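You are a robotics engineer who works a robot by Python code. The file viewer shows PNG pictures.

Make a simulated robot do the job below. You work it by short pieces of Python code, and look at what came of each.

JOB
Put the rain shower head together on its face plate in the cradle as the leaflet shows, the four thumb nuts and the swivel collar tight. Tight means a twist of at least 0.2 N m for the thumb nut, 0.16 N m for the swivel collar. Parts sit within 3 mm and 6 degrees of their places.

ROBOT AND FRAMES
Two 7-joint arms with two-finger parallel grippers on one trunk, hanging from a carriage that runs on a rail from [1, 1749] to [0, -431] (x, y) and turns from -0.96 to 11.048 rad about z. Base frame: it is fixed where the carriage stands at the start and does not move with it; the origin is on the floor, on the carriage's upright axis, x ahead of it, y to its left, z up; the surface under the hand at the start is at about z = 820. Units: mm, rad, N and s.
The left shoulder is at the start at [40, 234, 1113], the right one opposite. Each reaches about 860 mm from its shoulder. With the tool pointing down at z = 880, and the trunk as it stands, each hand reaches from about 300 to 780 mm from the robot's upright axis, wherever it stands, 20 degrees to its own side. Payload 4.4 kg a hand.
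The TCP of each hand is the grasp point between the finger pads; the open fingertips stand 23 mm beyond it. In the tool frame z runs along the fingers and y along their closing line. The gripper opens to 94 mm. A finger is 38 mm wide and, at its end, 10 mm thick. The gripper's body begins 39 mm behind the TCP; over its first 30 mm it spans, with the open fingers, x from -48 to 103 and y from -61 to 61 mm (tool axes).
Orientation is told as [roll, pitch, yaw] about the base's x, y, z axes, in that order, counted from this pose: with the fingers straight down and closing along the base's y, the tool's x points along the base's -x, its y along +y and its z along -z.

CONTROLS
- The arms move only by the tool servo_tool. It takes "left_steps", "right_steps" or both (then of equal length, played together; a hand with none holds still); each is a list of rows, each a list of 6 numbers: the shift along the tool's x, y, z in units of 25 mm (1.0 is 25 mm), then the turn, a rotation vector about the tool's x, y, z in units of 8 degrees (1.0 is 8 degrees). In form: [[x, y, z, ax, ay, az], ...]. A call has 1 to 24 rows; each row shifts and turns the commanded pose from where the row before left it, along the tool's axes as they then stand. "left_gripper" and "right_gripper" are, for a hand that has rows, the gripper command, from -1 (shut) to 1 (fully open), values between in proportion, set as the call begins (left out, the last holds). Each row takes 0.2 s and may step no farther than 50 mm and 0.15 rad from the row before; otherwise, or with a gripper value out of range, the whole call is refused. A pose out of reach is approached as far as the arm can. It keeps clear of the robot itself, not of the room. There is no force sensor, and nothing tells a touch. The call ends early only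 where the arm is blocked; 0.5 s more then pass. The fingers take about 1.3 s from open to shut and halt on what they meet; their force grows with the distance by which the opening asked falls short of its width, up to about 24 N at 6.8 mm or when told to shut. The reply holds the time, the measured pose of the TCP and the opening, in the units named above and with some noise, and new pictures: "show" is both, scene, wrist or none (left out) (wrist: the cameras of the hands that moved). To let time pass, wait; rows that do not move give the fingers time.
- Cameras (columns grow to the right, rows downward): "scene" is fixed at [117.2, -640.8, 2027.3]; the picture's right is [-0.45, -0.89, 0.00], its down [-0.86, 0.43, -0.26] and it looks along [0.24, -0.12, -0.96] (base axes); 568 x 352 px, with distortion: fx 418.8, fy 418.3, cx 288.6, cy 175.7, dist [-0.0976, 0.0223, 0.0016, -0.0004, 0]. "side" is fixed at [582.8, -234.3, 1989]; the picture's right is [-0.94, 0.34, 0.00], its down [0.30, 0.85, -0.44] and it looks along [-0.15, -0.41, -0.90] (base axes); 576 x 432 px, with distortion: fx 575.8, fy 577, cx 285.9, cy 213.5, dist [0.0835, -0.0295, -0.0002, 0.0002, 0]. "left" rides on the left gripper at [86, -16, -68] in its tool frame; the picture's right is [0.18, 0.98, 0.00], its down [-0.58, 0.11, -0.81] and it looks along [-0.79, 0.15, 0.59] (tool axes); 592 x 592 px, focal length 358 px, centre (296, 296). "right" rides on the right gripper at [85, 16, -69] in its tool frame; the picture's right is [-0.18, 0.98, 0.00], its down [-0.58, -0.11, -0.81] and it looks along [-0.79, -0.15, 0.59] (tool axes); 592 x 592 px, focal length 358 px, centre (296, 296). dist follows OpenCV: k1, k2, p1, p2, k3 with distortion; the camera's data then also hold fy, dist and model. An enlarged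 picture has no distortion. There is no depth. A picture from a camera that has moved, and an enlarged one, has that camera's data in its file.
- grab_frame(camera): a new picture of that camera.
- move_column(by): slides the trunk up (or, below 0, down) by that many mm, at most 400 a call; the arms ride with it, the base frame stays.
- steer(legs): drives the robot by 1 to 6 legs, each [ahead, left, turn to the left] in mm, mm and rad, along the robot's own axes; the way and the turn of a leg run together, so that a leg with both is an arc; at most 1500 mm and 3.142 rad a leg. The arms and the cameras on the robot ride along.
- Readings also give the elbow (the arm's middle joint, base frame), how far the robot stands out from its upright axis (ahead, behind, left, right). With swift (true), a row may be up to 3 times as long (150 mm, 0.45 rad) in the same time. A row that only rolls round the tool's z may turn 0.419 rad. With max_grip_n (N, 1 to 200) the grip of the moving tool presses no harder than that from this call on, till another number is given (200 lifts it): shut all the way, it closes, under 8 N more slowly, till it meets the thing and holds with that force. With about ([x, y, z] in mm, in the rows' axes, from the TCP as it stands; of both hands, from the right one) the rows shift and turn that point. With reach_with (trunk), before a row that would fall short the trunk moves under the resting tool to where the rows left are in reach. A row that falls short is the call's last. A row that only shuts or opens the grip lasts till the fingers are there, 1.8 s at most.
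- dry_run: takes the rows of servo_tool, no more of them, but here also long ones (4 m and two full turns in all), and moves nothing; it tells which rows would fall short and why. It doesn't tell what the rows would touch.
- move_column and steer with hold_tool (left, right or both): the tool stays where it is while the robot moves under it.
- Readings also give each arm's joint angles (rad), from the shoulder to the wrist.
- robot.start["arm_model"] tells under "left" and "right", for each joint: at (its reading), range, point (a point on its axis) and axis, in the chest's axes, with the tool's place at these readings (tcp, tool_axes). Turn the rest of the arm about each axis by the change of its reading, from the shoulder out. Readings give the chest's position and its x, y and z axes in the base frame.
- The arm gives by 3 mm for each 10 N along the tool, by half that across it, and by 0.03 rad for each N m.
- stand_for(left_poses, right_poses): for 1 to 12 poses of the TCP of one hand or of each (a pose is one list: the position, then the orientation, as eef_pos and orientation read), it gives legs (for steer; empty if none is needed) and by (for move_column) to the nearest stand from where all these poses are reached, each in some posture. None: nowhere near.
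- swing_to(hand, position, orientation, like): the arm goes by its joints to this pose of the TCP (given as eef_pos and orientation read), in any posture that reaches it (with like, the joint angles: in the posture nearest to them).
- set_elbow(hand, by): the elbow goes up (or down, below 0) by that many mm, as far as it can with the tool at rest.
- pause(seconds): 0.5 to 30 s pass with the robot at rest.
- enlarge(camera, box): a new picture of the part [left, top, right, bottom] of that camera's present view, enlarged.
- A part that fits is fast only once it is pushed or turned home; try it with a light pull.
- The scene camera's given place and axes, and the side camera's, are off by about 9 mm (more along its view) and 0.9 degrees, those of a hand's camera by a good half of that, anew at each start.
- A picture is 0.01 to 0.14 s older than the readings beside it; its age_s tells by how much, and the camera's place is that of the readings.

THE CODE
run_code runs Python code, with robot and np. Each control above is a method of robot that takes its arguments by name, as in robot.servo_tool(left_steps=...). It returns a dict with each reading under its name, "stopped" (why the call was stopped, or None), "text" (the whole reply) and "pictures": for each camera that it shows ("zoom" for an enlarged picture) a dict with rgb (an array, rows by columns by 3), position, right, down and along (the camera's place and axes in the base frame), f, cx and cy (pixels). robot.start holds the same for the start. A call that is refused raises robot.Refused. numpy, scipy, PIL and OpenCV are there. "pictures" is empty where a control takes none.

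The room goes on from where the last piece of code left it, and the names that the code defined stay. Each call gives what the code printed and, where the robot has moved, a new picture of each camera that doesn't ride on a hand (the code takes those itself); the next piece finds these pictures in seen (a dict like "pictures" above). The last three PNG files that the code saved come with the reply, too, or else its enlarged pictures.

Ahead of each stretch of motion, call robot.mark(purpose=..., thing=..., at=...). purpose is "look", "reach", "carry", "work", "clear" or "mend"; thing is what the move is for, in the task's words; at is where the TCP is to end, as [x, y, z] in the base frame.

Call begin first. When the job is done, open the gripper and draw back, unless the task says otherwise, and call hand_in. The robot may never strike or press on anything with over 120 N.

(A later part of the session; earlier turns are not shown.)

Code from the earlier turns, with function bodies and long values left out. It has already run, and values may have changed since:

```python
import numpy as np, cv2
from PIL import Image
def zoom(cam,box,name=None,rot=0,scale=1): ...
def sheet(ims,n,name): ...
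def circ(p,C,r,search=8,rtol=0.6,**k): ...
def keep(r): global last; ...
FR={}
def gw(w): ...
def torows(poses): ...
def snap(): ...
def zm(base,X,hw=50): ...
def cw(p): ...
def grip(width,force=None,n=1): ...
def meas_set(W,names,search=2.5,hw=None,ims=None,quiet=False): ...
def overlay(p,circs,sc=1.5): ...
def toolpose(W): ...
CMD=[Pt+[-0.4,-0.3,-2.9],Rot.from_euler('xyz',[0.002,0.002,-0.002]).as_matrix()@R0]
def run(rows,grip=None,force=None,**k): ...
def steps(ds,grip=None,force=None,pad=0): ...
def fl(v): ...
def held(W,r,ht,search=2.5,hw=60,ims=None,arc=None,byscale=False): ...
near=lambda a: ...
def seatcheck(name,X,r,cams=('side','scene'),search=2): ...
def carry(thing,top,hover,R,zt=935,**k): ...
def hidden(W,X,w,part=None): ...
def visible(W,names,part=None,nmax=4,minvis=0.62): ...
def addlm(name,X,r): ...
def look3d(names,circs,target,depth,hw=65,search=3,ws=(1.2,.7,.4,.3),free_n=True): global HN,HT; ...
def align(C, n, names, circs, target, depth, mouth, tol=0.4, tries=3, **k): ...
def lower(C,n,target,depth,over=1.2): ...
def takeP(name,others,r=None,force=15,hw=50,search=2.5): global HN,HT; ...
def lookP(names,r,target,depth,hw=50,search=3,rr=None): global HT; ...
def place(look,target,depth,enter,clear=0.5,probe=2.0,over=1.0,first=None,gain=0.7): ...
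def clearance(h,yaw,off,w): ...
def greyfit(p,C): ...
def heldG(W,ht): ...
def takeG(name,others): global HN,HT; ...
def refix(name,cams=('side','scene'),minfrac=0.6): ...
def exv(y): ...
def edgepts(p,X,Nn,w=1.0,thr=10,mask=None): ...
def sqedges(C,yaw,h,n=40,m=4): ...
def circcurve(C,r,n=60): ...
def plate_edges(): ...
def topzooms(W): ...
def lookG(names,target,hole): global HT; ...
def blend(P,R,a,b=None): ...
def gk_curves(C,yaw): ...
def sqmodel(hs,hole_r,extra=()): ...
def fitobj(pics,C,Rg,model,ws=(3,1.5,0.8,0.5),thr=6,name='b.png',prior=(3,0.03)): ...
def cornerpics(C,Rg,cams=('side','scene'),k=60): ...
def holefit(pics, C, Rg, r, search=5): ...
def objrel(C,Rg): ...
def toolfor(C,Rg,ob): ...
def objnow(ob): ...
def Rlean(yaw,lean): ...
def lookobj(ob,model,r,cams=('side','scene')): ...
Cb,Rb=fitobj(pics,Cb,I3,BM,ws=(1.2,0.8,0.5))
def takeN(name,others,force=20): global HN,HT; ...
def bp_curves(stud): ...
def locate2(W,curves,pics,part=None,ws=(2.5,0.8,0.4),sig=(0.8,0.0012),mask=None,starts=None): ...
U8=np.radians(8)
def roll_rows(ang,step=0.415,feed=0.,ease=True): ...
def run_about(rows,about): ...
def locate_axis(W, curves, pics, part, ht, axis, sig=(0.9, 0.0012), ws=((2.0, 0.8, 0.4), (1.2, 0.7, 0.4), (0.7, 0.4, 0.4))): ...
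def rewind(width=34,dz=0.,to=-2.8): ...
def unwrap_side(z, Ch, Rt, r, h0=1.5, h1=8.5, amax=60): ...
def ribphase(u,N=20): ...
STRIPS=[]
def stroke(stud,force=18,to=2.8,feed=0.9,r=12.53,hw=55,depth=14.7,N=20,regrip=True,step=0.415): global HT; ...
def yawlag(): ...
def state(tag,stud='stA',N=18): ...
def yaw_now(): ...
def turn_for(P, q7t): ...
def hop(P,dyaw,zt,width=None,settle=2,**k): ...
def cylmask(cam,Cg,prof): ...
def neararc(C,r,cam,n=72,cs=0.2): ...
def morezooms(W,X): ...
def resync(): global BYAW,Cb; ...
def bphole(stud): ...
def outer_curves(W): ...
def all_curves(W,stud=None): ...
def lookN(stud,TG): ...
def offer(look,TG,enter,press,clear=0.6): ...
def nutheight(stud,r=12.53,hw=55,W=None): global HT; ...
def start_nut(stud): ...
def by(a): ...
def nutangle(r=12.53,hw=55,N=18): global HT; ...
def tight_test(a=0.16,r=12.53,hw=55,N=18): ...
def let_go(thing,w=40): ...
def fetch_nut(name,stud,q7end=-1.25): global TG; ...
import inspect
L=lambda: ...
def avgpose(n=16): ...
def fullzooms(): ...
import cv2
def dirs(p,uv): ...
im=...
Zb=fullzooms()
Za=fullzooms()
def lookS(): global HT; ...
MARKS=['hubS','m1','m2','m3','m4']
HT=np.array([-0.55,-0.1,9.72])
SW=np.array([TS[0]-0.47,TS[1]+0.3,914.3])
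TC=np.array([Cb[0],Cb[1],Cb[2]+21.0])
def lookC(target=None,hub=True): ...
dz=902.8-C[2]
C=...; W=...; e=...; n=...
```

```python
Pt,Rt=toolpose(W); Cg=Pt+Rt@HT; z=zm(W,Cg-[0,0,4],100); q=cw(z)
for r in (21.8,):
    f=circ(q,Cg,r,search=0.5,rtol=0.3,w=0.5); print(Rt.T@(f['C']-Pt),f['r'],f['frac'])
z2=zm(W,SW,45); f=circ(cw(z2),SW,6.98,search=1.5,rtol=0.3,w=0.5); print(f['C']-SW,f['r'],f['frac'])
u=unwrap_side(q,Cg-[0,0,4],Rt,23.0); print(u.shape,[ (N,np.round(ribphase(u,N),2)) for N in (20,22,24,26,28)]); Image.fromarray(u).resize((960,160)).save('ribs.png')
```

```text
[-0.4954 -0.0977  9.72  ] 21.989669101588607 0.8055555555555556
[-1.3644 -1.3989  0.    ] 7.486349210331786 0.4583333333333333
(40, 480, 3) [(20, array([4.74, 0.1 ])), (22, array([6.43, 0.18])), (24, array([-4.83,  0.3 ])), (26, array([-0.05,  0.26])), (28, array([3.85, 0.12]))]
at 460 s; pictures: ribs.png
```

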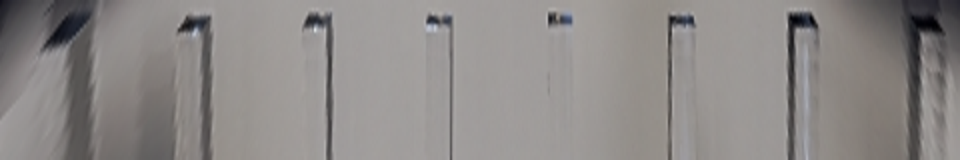

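```python
def cstate(show=True):
    global HT
    W=snap(); Ch,ht,z,Pt,Rt=held(W,22.0,HT,search=2.0,hw=100,byscale=True); HT=ht
    u=unwrap_side(cw(z),Ch,Rt,23.1,h0=7,h1=16); ph=ribphase(u,24)
    part=([ht[0]-24,-24+ht[1],ht[2]-30],[ht[0]+24,24+ht[1],ht[2]+21])
    v=visible(W,[k for k in MARKS if k!='hubS'],part,minvis=0.7)
    if v: meas_set(W,v,quiet=True)
    im=locate_axis(W,outer_curves(W),morezooms(W,Ch-[0,0,26])[1:],part,ht,Cb); Pt,Rt=toolpose(W); Ch=Pt+Rt@ht
    z2=zm(W,SW,60); q=cw(z2); f=circ(q,SW,6.98,search=1.5,rtol=0.15,w=0.4)
    print('COLLAR top',round(Ch[2],2),'skirt gap',round(Ch[2]-21-Cb[2],2),'act-cmd',(Pt-CMD[0]).round(2),v,'| swivel top off hub axis',(f['C']-Cb)[:2].round(2),'r',round(f['r'],2),'frac',round(f['frac'],2),'| rib',np.round(ph,2),'lag',yawlag())
    if show: sheet([im,overlay(cw(z),[(Ch,22.0),(f['C'],6.98)],1)],2,'a.png')
    return W,Ch,ph[0],u
def cturn(a,feed,step=0.415):
    rr=run_about(roll_rows(a,feed=feed,step=step)+[[0.]*6],[HT[0],HT[1],0]); print('turned',round(a,2),'q',rr['right_joint angles'],'w',rr['right_grip_width'],'t',rr['time'],rr['stopped']); return rr
def slipof(p0,p1,per=15.): return (p0-p1+per/4)%per-per/4
W,C,p0,u0=cstate(False); z0=C[2]
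robot.mark(purpose='work',thing='swivel collar',at=fl(TC+[0,0,11]))
a=2.85-last['right_joint angles'][6]; cturn(a,feed=-0.7); ctot=a
W,C,p1,u1=cstate(); print('down',round(z0-C[2],2),'slip',round(slipof(p0,p1),1))
Image.fromarray(np.vstack([u0,u1])).resize((960,160)).save('ribs.png')
```

```text
held [ 408.53 -850.57  893.88] in tool [-0.48 -0.1   9.72] by scale [-0.5  -0.1   9.74] dr -0.004 frac 0.74
frame 223 circles 1 edge pts 94 inl 91 corr [-0.51  0.46 -0.45] [0.0012 0.001  0.0012]
COLLAR top 893.45 skirt gap 8.28 act-cmd [-0.24 -0.14  3.55] ['m4'] | swivel top off hub axis [-1.58 -1.22] r 7.24 frac 0.47 | rib [-4.55  0.29] lag -0.0007
turned 5.56 q [0.632, 1.749, -1.656, 1.998, 1.176, -0.599, 2.773] w 45.0 t 463.9 None
held [ 408.53 -850.18  892.96] in tool [-0.55 -0.11  9.74] by scale [-0.5 -0.1  9.7] dr 0.011 frac 0.79
frame 224 circles 1 edge pts 64 inl 57 corr [-0.5   0.11 -0.65] [0.0003 0.0008 0.0003]
COLLAR top 892.36 skirt gap 7.19 act-cmd [-0.21 -0.04  1.72] ['m3'] | swivel top off hub axis [-0.46  0.46] r 6.95 frac 1.0 | rib [-4.77  0.3 ] lag -0.0009
down 1.09 slip 0.2
at 464 s; pictures: scene, side, a.png, ribs.png
```

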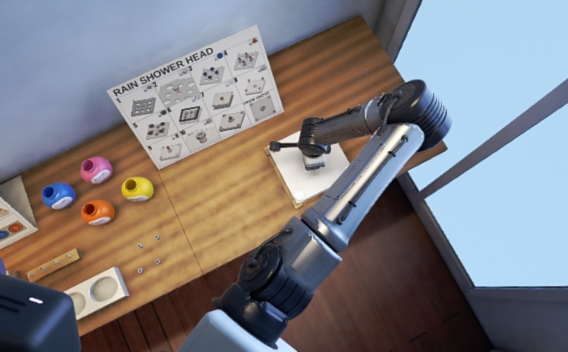

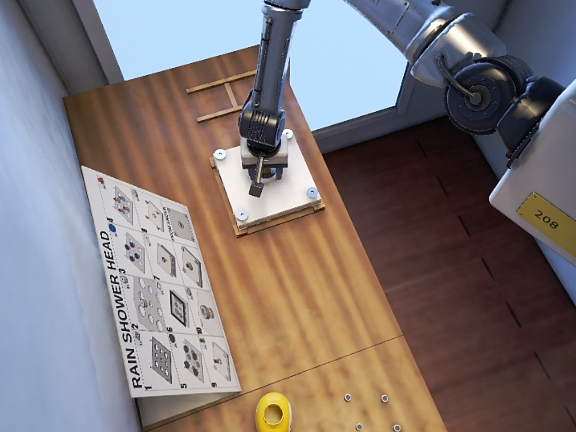

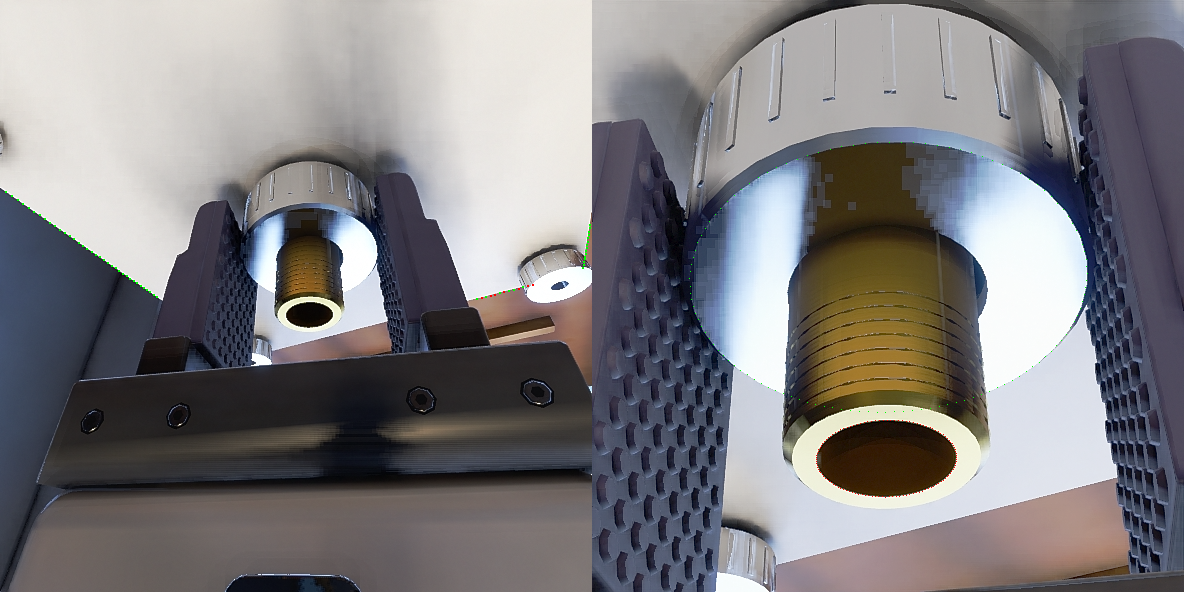

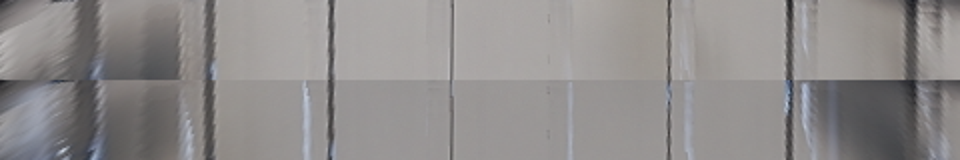

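```python
def cstroke(a=None,force=16,depth=9.6,step=0.415,feed=None):
    global HT,ctot
    d=np.array([HT[0]*0.75,HT[1]*0.75,np.clip((HT[2]-depth)*0.6,-1.5,1.5)])
    if np.linalg.norm(d)>0.9: run(torows([tuple(CMD),(CMD[0]+CMD[1]@d,CMD[1])]),-1.0,force); HT=HT-d
    grip(None,force); HT[1]=-0.1
    W,C,p0,u0=cstate(False); z0=C[2]; l0=yawlag()
    a=a or 2.9-last['right_joint angles'][6]; cturn(a,feed=a/6.283*1.5 if feed is None else feed,step=step); ctot+=a
    W,C,p1,u1=cstate(); s=slipof(p0,p1); print('== total',round(ctot,2),'down',round(z0-C[2],2),'slip',round(s,1),'lag',l0,'->',yawlag())
    Image.fromarray(np.vstack([u0,u1])).resize((960,160)).save('ribs.png'); return W,C,s
def crewind(to=-2.88,dz=0.):
    rewind(width=56,dz=dz,to=to); return cstate(False)
W,C,_,_=crewind(dz=1.2)
W,C,s=cstroke()
```

```text
rewound: q7 -2.796 w 56.3 t 468.0
held [ 408.81 -850.13  893.51] in tool [-1.5  -0.48  9.7 ] by scale [-1.17 -0.44  9.39] dr 0.083 frac 0.85
frame 225 circles 1 edge pts 84 inl 82 corr [-0.98 -0.21 -1.52] [-0.001   0.0004 -0.0006]
COLLAR top 892.36 skirt gap 7.19 act-cmd [ 0.8  -0.3   0.22] ['m4'] | swivel top off hub axis [-0.3   0.14] r 6.97 frac 0.99 | rib [4.19 0.31] lag 0.0033
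grip 45.6 [409.2, -851.0, 901.5] 469.5
held [ 409.39 -850.73  891.98] in tool [ 0.32 -0.13  9.52] by scale [ 0.57 -0.09  9.29] dr 0.063 frac 0.79
frame 226 circles 1 edge pts 89 inl 82 corr [-1.56  0.4   0.2 ] [-0.0003  0.0009  0.0007]
COLLAR top 892.49 skirt gap 7.32 act-cmd [ 0.03 -0.89  0.13] ['m4'] | swivel top off hub axis [-0.52 -0.02] r 6.98 frac 1.0 | rib [4.22 0.3 ] lag 0.0013
turned 5.69 q [0.682, 1.731, -1.716, 1.984, 1.15, -0.599, 2.833] w 45.6 t 473.0 None
held [ 407.43 -850.7   890.41] in tool [ 0.54 -0.07  9.29] by scale [ 0.65 -0.05  9.19] dr 0.028 frac 0.72
frame 227 circles 0 edge pts 48 inl 48 corr [0.54 0.54 0.63] [0.0001 0.0003 0.0001]
COLLAR top 891.14 skirt gap 5.97 act-cmd [-0.05 -0.71  0.03] [] | swivel top off hub axis [-0.54  0.22] r 6.95 frac 1.0 | rib [3.97 0.29] lag -0.0029
== total 11.26 down 1.35 slip 0.3 lag 0.0013 -> -0.0029
at 473 s; pictures: scene, side, a.png, ribs.png
```

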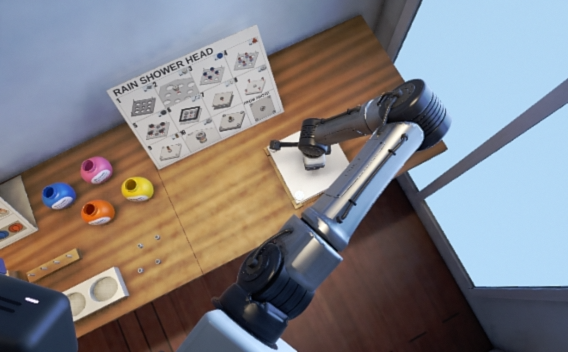

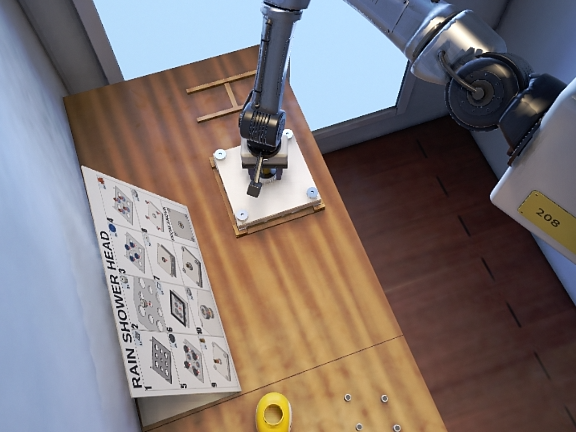

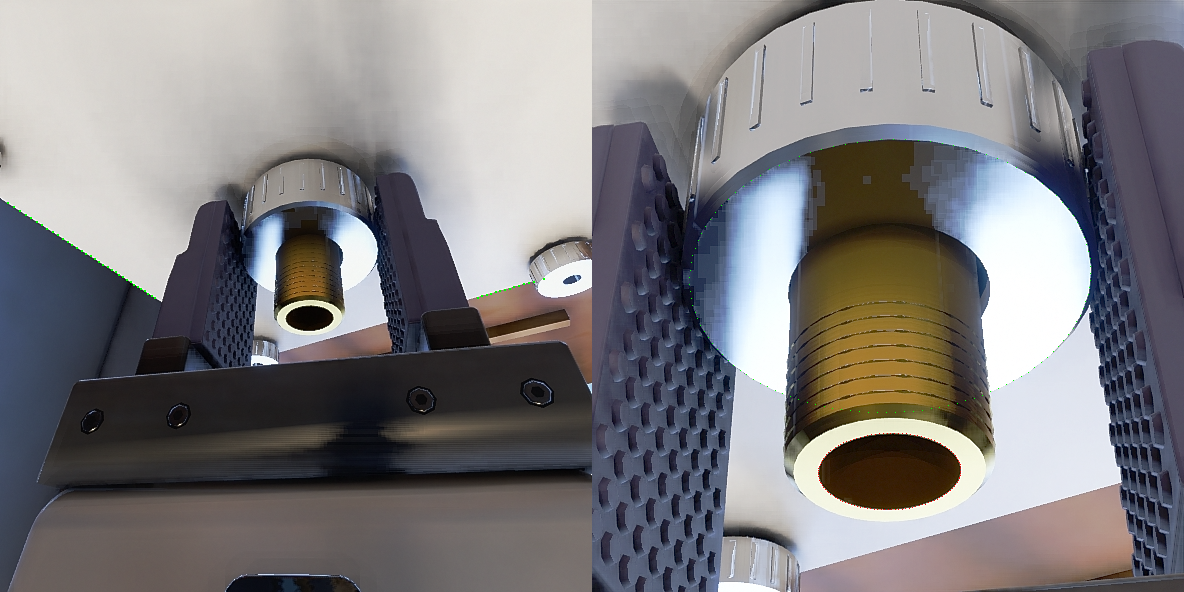

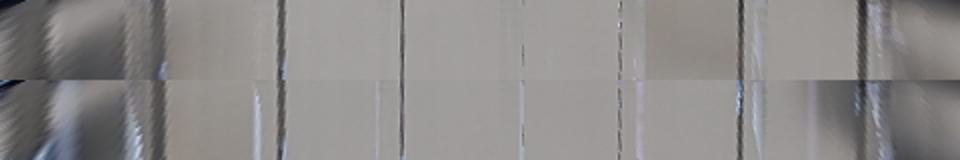

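```python
W,C,_,_=crewind()
W,C,s=cstroke()
```

```text
rewound: q7 -2.824 w 56.5 t 477.3
held [ 407.62 -850.93  890.21] in tool [-0.81 -0.86  9.19] by scale [-0.01 -0.75  8.47] dr 0.202 frac 0.81
frame 228 circles 1 edge pts 78 inl 73 corr [-0.38  0.36  0.25] [-0.0004  0.0002  0.0015]
COLLAR top 891.21 skirt gap 6.04 act-cmd [ 0.61 -0.93 -0.62] ['m4'] | swivel top off hub axis [-0.63 -0.09] r 6.99 frac 1.0 | rib [2.39 0.31] lag 0.0013
grip 45.3 [408.4, -849.8, 899.2] 478.4
held [ 408.01 -849.94  890.73] in tool [-0.37 -0.12  8.47] by scale [-0.24 -0.1   8.36] dr 0.032 frac 0.79
frame 229 circles 1 edge pts 89 inl 88 corr [-0.11 -0.24  0.13] [-0.0011  0.0002  0.0007]
COLLAR top 891.04 skirt gap 5.87 act-cmd [ 0.43 -0.21 -0.9 ] ['m4'] | swivel top off hub axis [-0.34  0.09] r 6.96 frac 0.96 | rib [2.15 0.28] lag 0.0013
turned 5.72 q [0.593, 1.737, -1.632, 1.99, 1.161, -0.59, 2.841] w 45.3 t 481.8 None
held [ 407.75 -849.43  890.14] in tool [-0.26 -0.07  8.36] by scale [-0.26 -0.07  8.36] dr -0.0 frac 0.82
frame 230 circles 0 edge pts 49 inl 48 corr [ 0.28 -0.59 -0.34] [0.0001 0.0002 0.0001]
COLLAR top 889.8 skirt gap 4.63 act-cmd [ 0.38  0.04 -0.77] [] | swivel top off hub axis [-0.58  0.22] r 6.96 frac 1.0 | rib [1.83 0.29] lag 0.0011
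== total 16.98 down 1.24 slip 0.3 lag 0.0013 -> 0.0011
at 482 s; pictures: scene, side, a.png, ribs.png
```

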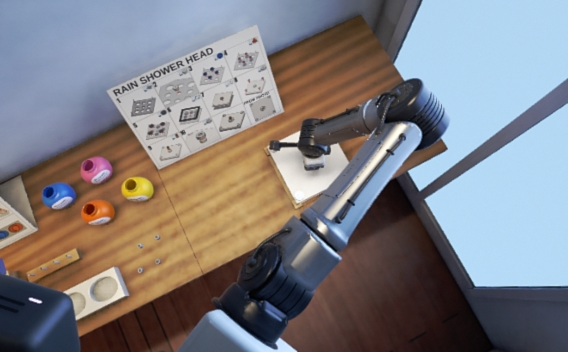

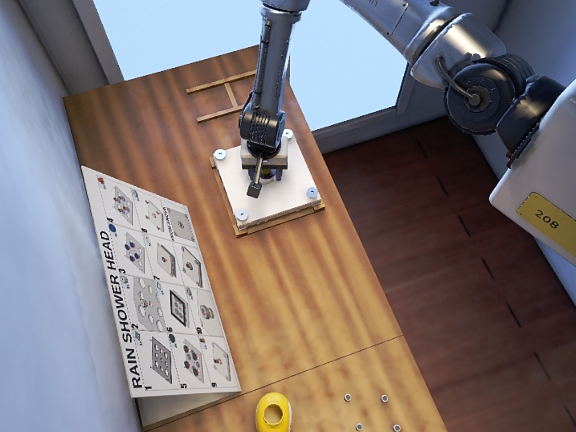

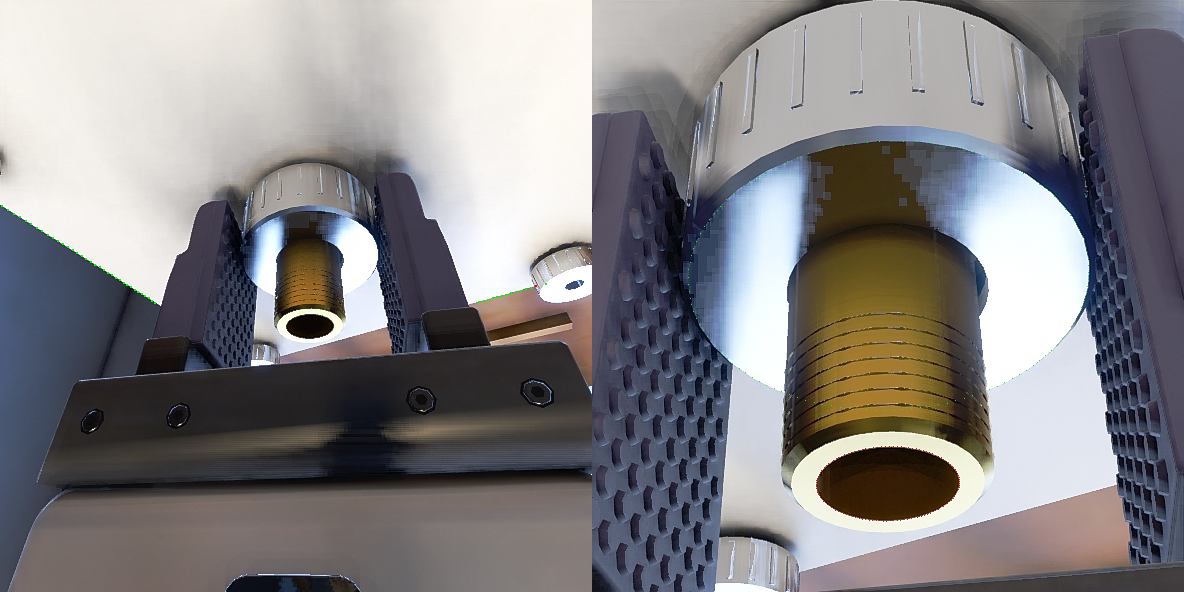

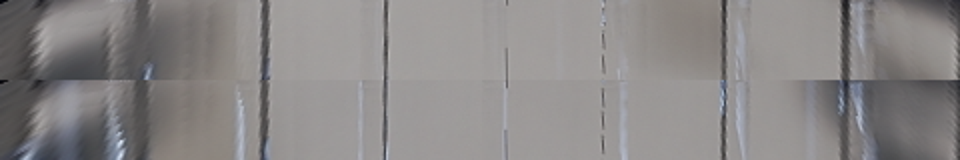

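```python
W,C,_,_=crewind(dz=0.6)
W,C,s=cstroke()
```

```text
rewound: q7 -2.82 w 56.3 t 485.9
held [ 408.56 -848.73  889.94] in tool [0.68 0.19 8.36] by scale [3.34 0.54 5.95] dr 0.697 frac 0.69
frame 231 circles 1 edge pts 37 inl 34 corr [-2.45 -2.4  -1.66] [-0.0018 -0.0013 -0.0036]
COLLAR top 890.67 skirt gap 5.5 act-cmd [-2.41 -1.43 -2.92] ['m4'] | swivel top off hub axis [-1.39 -0.12] r 6.78 frac 0.99 | rib [0.77 0.15] lag 0.0013
grip 45.2 [410.0, -849.3, 899.2] 487.3
held [ 410.41 -849.26  891.75] in tool [0.34 0.24 7.45] by scale [-2.2  -0.1   9.71] dr -0.624 frac 0.76
frame 232 circles 1 edge pts 96 inl 93 corr [-0.12  0.37  0.02] [-0.0013  0.0005 -0.0001]
COLLAR top 889.6 skirt gap 4.43 act-cmd [-0.19 -0.41 -1.72] ['m4'] | swivel top off hub axis [-0.29  0.1 ] r 6.97 frac 0.97 | rib [-0.06  0.27] lag 0.0033
turned 5.73 q [0.548, 1.717, -1.597, 1.977, 1.152, -0.583, 2.862] w 45.2 t 490.7 None
held [ 408.37 -849.37  887.4 ] in tool [-2.23 -0.12  9.71] by scale [-2.04 -0.09  9.55] dr 0.046 frac 0.76
frame 233 circles 0 edge pts 49 inl 48 corr [-0.4  -0.8   0.61] [-0.      0.0006  0.0001]
COLLAR top 888.2 skirt gap 3.03 act-cmd [-0.23 -0.25 -1.93] [] | swivel top off hub axis [-0.33  0.62] r 6.92 frac 1.0 | rib [-0.03  0.28] lag -0.0019
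== total 22.7 down 1.41 slip -0.0 lag 0.0033 -> -0.0019
at 491 s; pictures: scene, side, a.png, ribs.png
```

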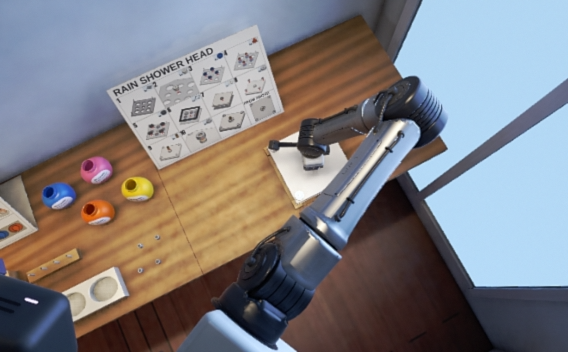

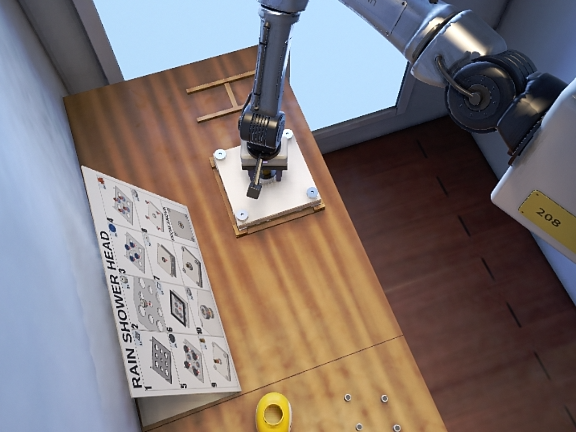

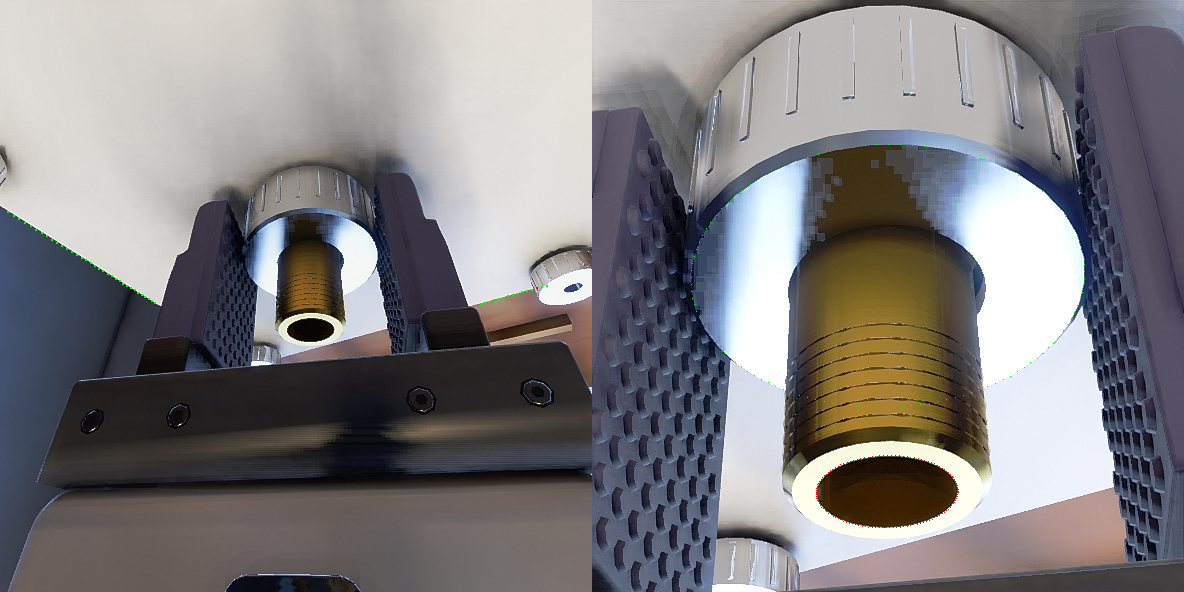

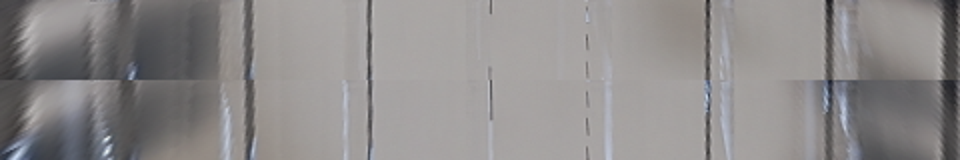

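```python
_held=held
def held(W,r,ht,search=2.5,hw=60,ims=None,arc=None,byscale=False):
    if r!=22.0: return _held(W,r,ht,search,hw,ims,arc,byscale)
    Pt,Rt=toolpose(W); X=Pt+Rt@ht; z=zm(W,X,hw); q=cw(z); best=None
    ray=(X-q['position'])/np.linalg.norm(X-q['position'])
    for s in(0,-1.5,1.5,-3,3):
        ft=circ(q,X+s*ray,r,search=search+.5,rtol=0.12,w=0.4)
        if ft:
            Cs=q['position']+(ft['C']-q['position'])*r/ft['r']; sc=ft['frac']-0.06*abs((Rt.T@(Cs-Pt))[2]-ht[2])
            if best is None or sc>best[0]: best=(sc,Cs,ft)
    sc,Cs,ft=best; print('collar in tool',(Rt.T@(Cs-Pt)).round(2),'frac',round(ft['frac'],2))
    return Cs,Rt.T@(Cs-Pt),z,Pt,Rt
d=np.array([HT[0]*0.9,0,1.6]); q7=last['right_joint angles'][6]
r=run([[d[0]/25,0,d[2]/25,0,0,0]]+roll_rows(-2.88-q7)+[[0.]*6],gw(56)); print(r['right_joint angles'],r['right_grip_width'])
HT=np.array([-0.2,-0.1,9.8]); W,C,_,_=cstate()
```

```text
[0.182, 1.735, -1.283, 1.979, 1.148, -0.517, -2.84] 56.1
collar in tool [ 0.01 -0.87  8.89] frac 0.85
frame 234 circles 1 edge pts 74 inl 71 corr [ 0.19  0.38 -0.13] [-0.0005  0.0009 -0.0026]
COLLAR top 888.26 skirt gap 3.09 act-cmd [ 0.17 -0.99 -0.91] ['m4'] | swivel top off hub axis [-0.21  0.52] r 6.96 frac 1.0 | rib [-6.    0.31] lag 0.0023
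at 494 s; pictures: scene, side, a.png
```

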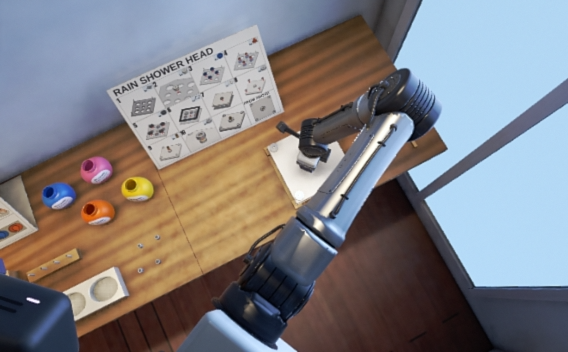

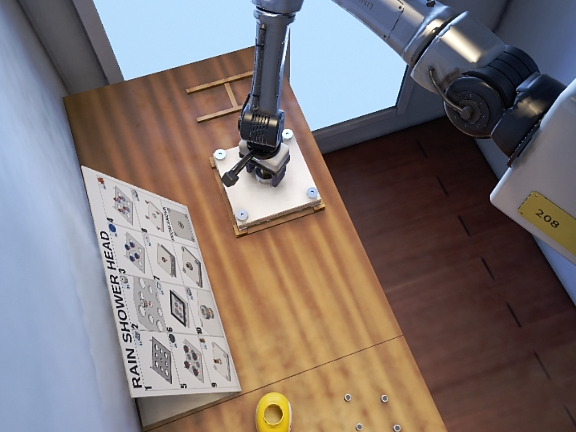

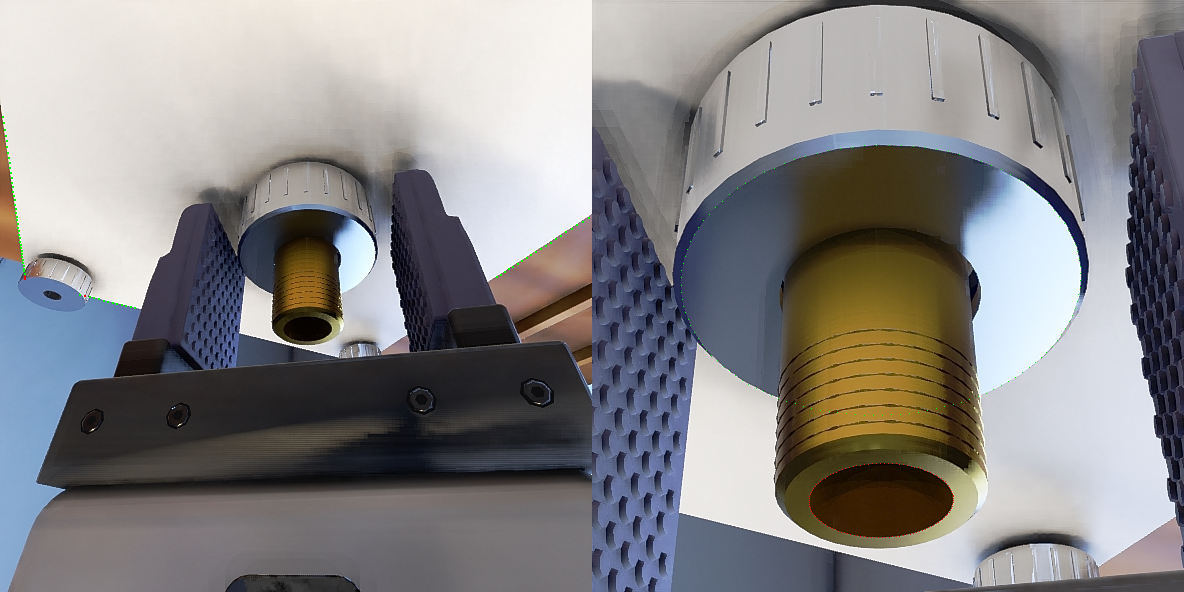

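```python
W,C,s=cstroke(a=4.7,feed=0.8)
```

```text
grip 45.1 [408.3, -850.6, 897.1] 495.5
collar in tool [-0.03 -0.1   8.51] frac 0.83
frame 235 circles 1 edge pts 84 inl 78 corr [-0.18  0.34 -0.62] [0.0004 0.0014 0.0005]
COLLAR top 888.06 skirt gap 2.89 act-cmd [-0.4  -0.69 -1.5 ] ['m4'] | swivel top off hub axis [-0.12  0.33] r 6.93 frac 0.97 | rib [-5.64  0.3 ] lag 0.0023
turned 4.7 q [0.492, 1.73, -1.548, 1.979, 1.157, -0.565, 1.81] w 45.4 t 498.7 None
collar in tool [ 0.63 -0.13  7.92] frac 0.82
frame 236 circles 1 edge pts 75 inl 61 corr [-1.56 -0.3   0.31] [-0.0012  0.0001  0.004 ]
COLLAR top 887.48 skirt gap 2.31 act-cmd [ 0.71 -1.18 -1.87] ['m2'] | swivel top off hub axis [0.24 0.08] r 6.94 frac 0.99 | rib [3.7 0.3] lag 0.0041
== total 27.4 down 0.59 slip 5.7 lag 0.0023 -> 0.0041
at 499 s; pictures: scene, side, a.png, ribs.png
```

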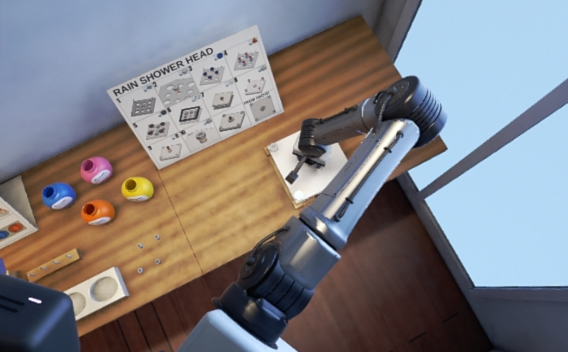

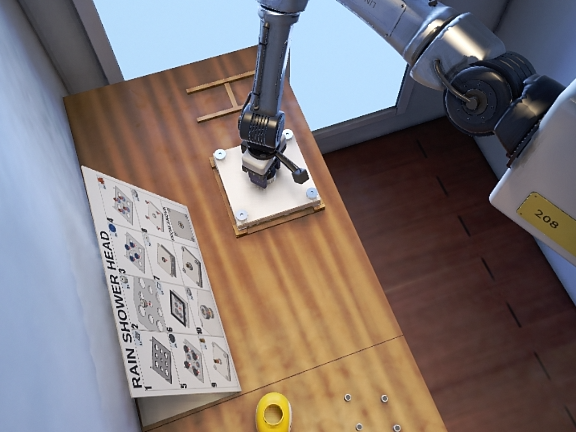

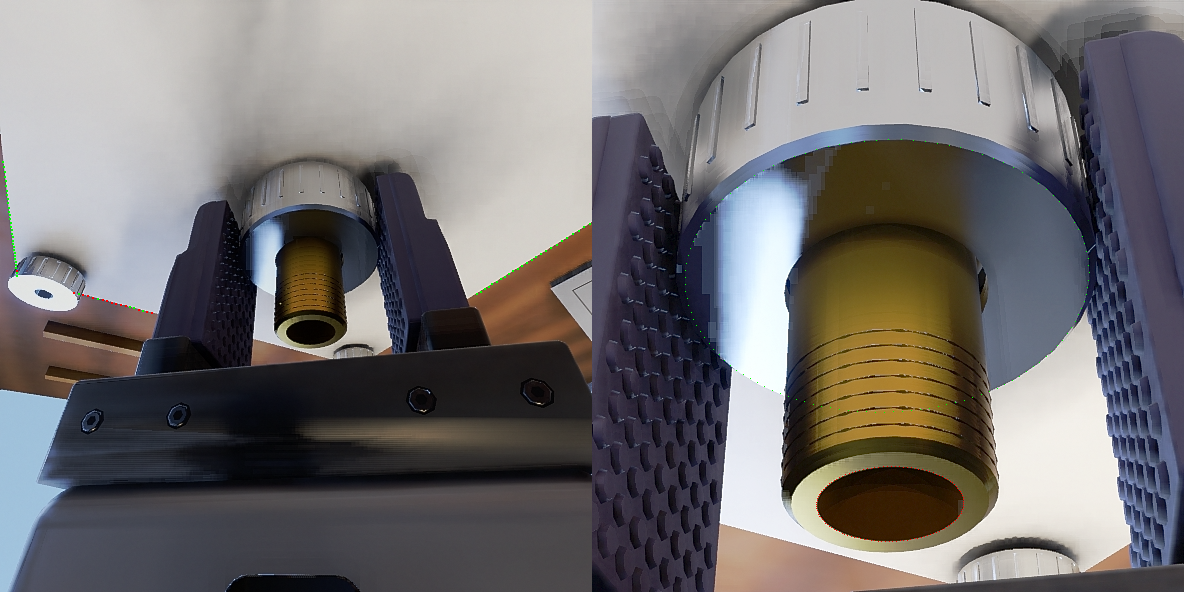

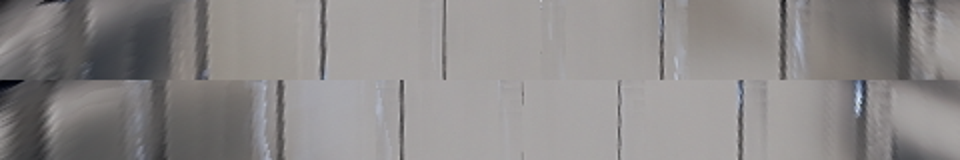

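```python
W,C,p0,u0=cstate(False)
rr=run_about([[0,0,0,0,0,0.14/3/U8]]*3+[[0.]*6],[HT[0],HT[1],0])
W,C,p1,u1=cstate(); print('hand turned 8.0 deg, slip',round(slipof(p0,p1),1),'lag',yawlag())
Image.fromarray(np.vstack([u0,u1])).resize((960,160)).save('ribs.png')
```

```text
collar in tool [ 0.67 -0.12  7.88] frac 0.82
frame 237 circles 1 edge pts 74 inl 61 corr [-1.54 -0.32  0.53] [-0.0004 -0.0008  0.0034]
COLLAR top 887.71 skirt gap 2.55 act-cmd [ 0.75 -1.17 -1.67] ['m2'] | swivel top off hub axis [ 0.45 -0.22] r 6.97 frac 1.0 | rib [3.74 0.29] lag 0.0041
collar in tool [-0.57 -0.13  7.72] frac 0.86
frame 238 circles 1 edge pts 83 inl 61 corr [-0.38 -0.31 -0.39] [-0.001   0.0017  0.0068]
COLLAR top 887.61 skirt gap 2.44 act-cmd [ 0.1  -0.24 -1.94] ['m2'] | swivel top off hub axis [ 0.33 -0.03] r 6.92 frac 1.0 | rib [-3.57  0.29] lag 0.0091
hand turned 8.0 deg, slip 7.3 lag 0.0091
at 500 s; pictures: scene, side, a.png, ribs.png
```

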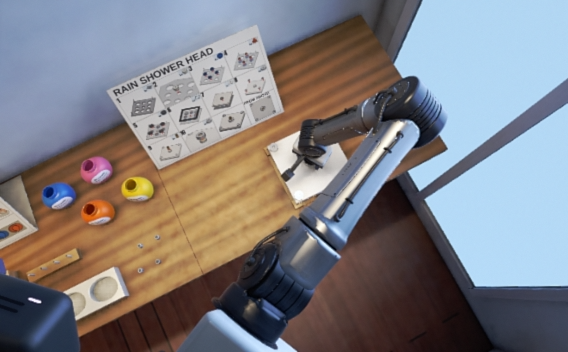

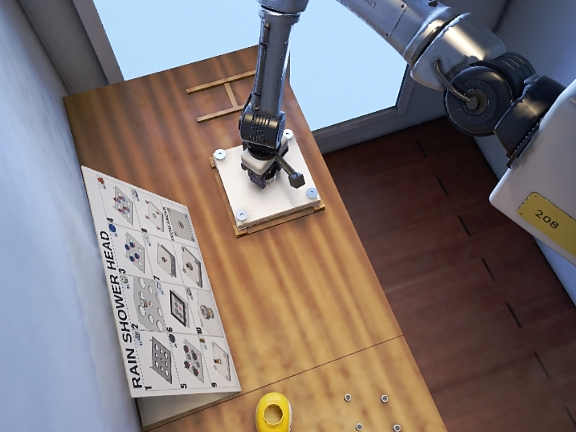

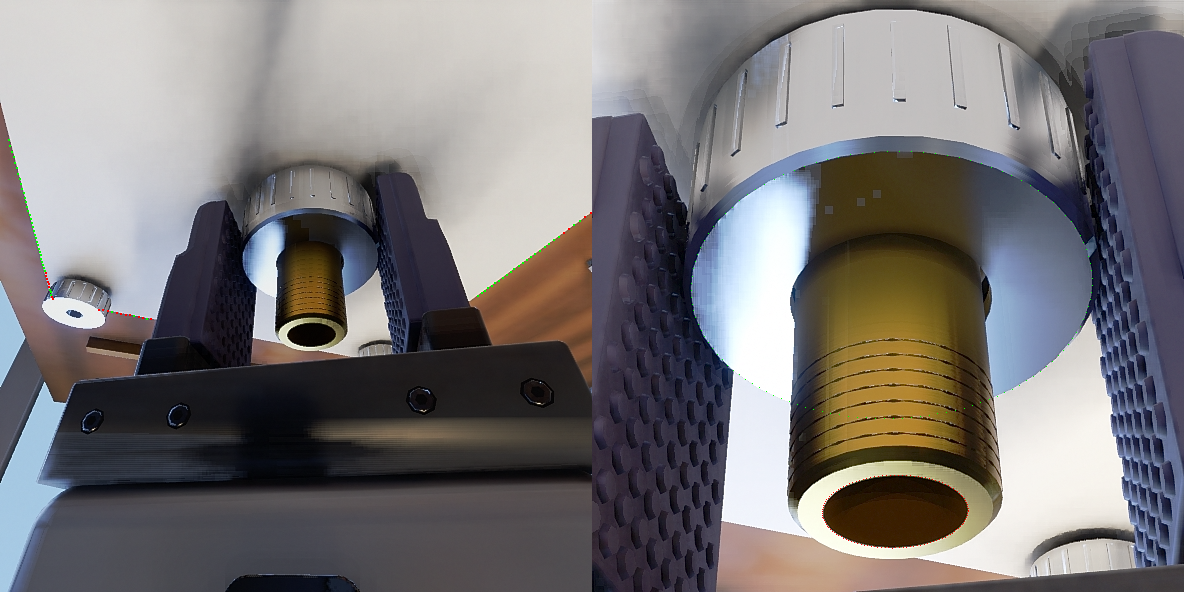

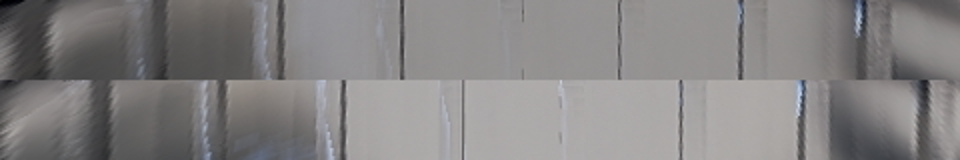

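```python
Zcb=fullzooms(); Wcb=snap(); qb=last['right_joint angles']
robot.mark(purpose='clear',thing='swivel collar',at=fl(CMD[0]+[0,0,110])); grip(64)
Zca=fullzooms(); Wca=snap(); print(qb,last['right_joint angles'],yawlag())
def flows(Zb,Za,name):
    vis=[]
    for pb,pa in zip(Zb,Za):
        g0=cv2.GaussianBlur(cv2.cvtColor(pb['rgb'],cv2.COLOR_RGB2GRAY),(0,0),1.2); g1=cv2.GaussianBlur(cv2.cvtColor(pa['rgb'],cv2.COLOR_RGB2GRAY),(0,0),1.2)
        im=pb['rgb'].copy(); pts=cv2.goodFeaturesToTrack(g0,14,0.05,25,blockSize=9)
        if pts is not None:
            p1,st,er=cv2.calcOpticalFlowPyrLK(g0,g1,pts,None,winSize=(31,31),maxLevel=2)
            for a,b,s,e in zip(pts[:,0],p1[:,0],st[:,0],er[:,0]):
                if s and e<8 and np.linalg.norm(b-a)<25:
                    cv2.arrowedLine(im,tuple(int(x) for x in a),tuple(int(x) for x in a+(b-a)*5),(0,255,0),1); cv2.putText(im,'%.1f,%.1f'%tuple(b-a),(int(min(a[0],500)),int(max(a[1]-6,14))),0,0.5,(255,60,60),1)
        vis.append(im)
    sheet([vis[0],vis[1],vis[4]],3,name)
flows(Zb,Za,'a.png'); flows(Zcb,Zca,'b.png')
```

```text
grip 63.6 [408.4, -849.7, 895.7] 500.6
[0.499, 1.728, -1.555, 1.984, 1.15, -0.569, 1.957] [0.499, 1.728, -1.555, 1.984, 1.15, -0.569, 1.967] -0.0009
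at 501 s; pictures: scene, side, a.png, b.png
```

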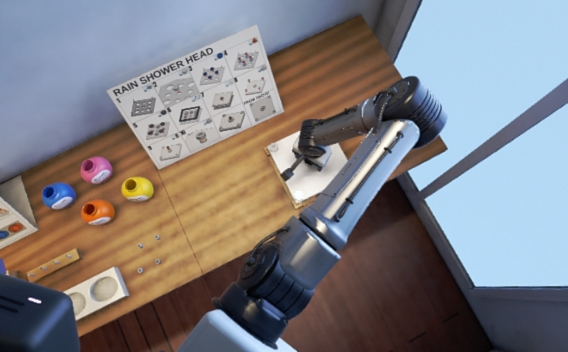

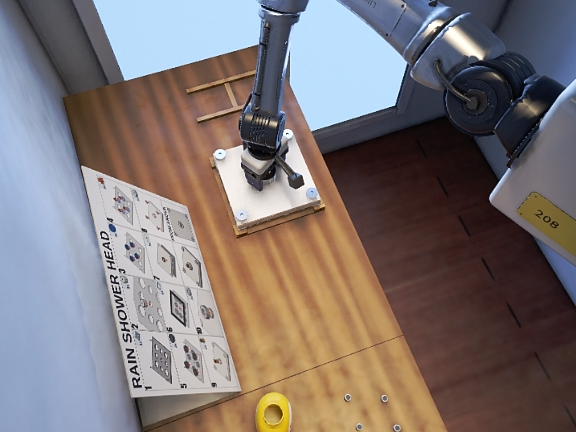

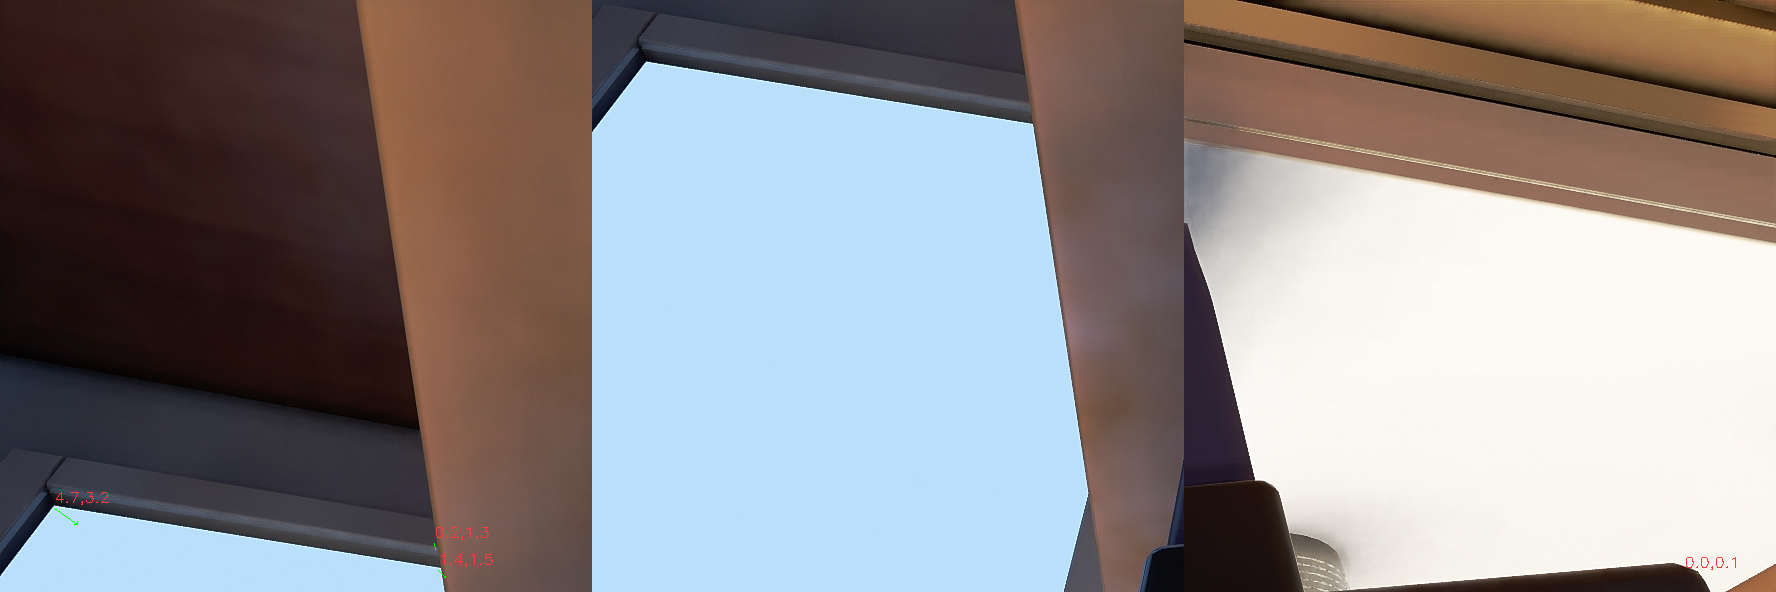

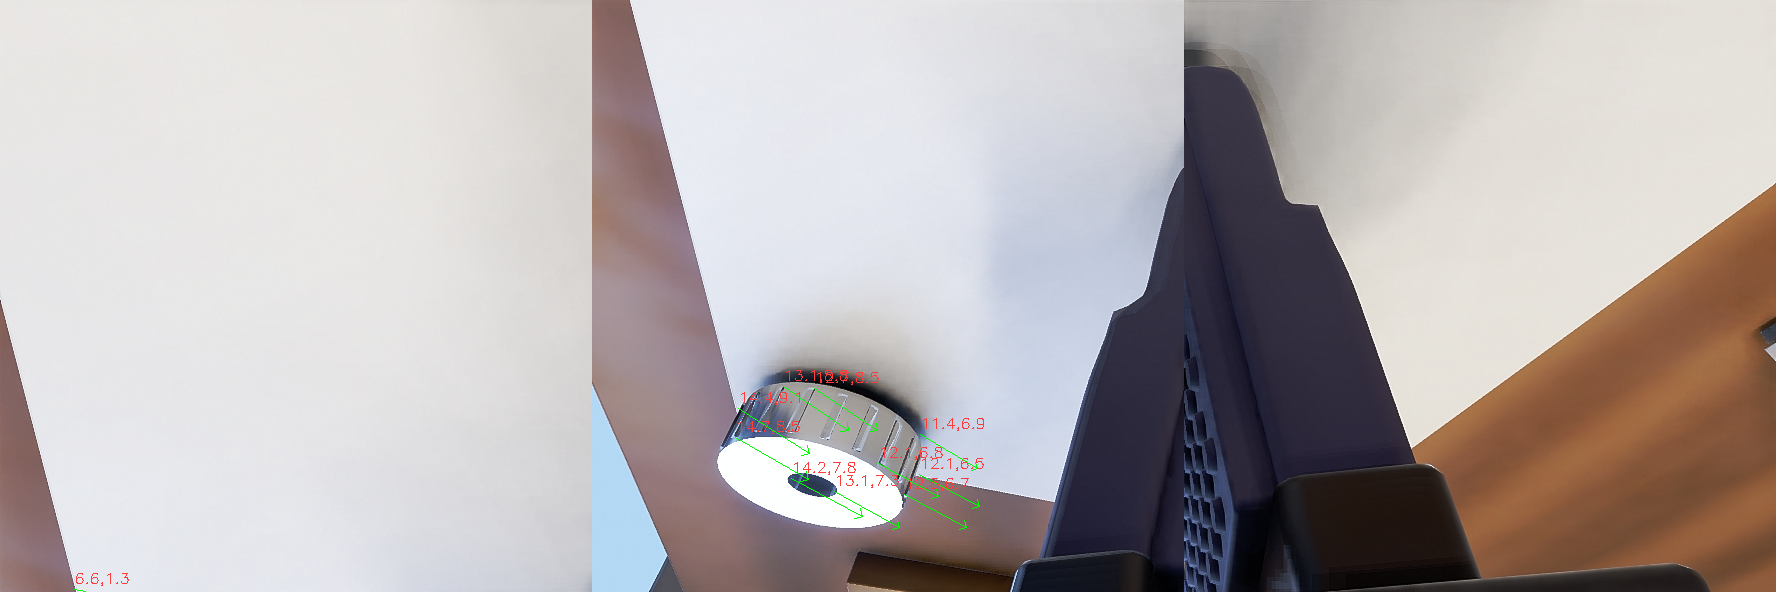

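```python
import os,glob
print(os.getcwd()); fs=sorted(glob.glob('*'),key=os.path.getmtime); print(len(fs),fs[-25:])
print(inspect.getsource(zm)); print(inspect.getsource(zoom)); print(list(FR[200].keys()), len(STRIPS))
```

```text
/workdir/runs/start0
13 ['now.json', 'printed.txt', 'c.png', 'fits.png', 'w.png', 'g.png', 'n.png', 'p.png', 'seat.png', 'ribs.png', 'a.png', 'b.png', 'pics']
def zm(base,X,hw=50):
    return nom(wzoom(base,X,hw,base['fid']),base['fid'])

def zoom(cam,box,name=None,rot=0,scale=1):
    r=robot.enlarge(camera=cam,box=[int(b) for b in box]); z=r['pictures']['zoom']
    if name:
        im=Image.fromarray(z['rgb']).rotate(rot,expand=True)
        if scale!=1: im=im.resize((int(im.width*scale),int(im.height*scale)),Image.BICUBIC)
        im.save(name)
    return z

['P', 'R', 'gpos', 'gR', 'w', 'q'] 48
at 501 s; pictures: none, as the robot has not moved
```

```python
fs=sorted(glob.glob('pics/*'),key=os.path.getmtime); print(len(fs),fs[:6],fs[-12:])
im=Image.open([f for f in fs if 'zoom' in f][-1]); print(im.info)
```

```text
3664 ['pics/1353_scene.png', 'pics/213_right.png', 'pics/1779_zoom.png', 'pics/1583_right.json', 'pics/1115_zoom.png', 'pics/1725_zoom.png'] ['pics/346_zoom.json', 'pics/640_zoom.png', 'pics/031_zoom.png', 'pics/854_side.json', 'pics/935_zoom.json', 'pics/545_zoom.json', 'pics/620_scene.png', 'pics/636_scene.png', 'pics/1792_side.png', 'pics/1396_zoom.png', 'pics/1631_zoom.json', 'pics/564_zoom.json']
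Traceback (most recent call last):
  File "code157", line 2, in <module>
    im=Image.open([f for f in fs if 'zoom' in f][-1]); print(im.info)
PIL.UnidentifiedImageError: cannot identify image file 'pics/564_zoom.json'
at 501 s; pictures: none, as the robot has not moved
```

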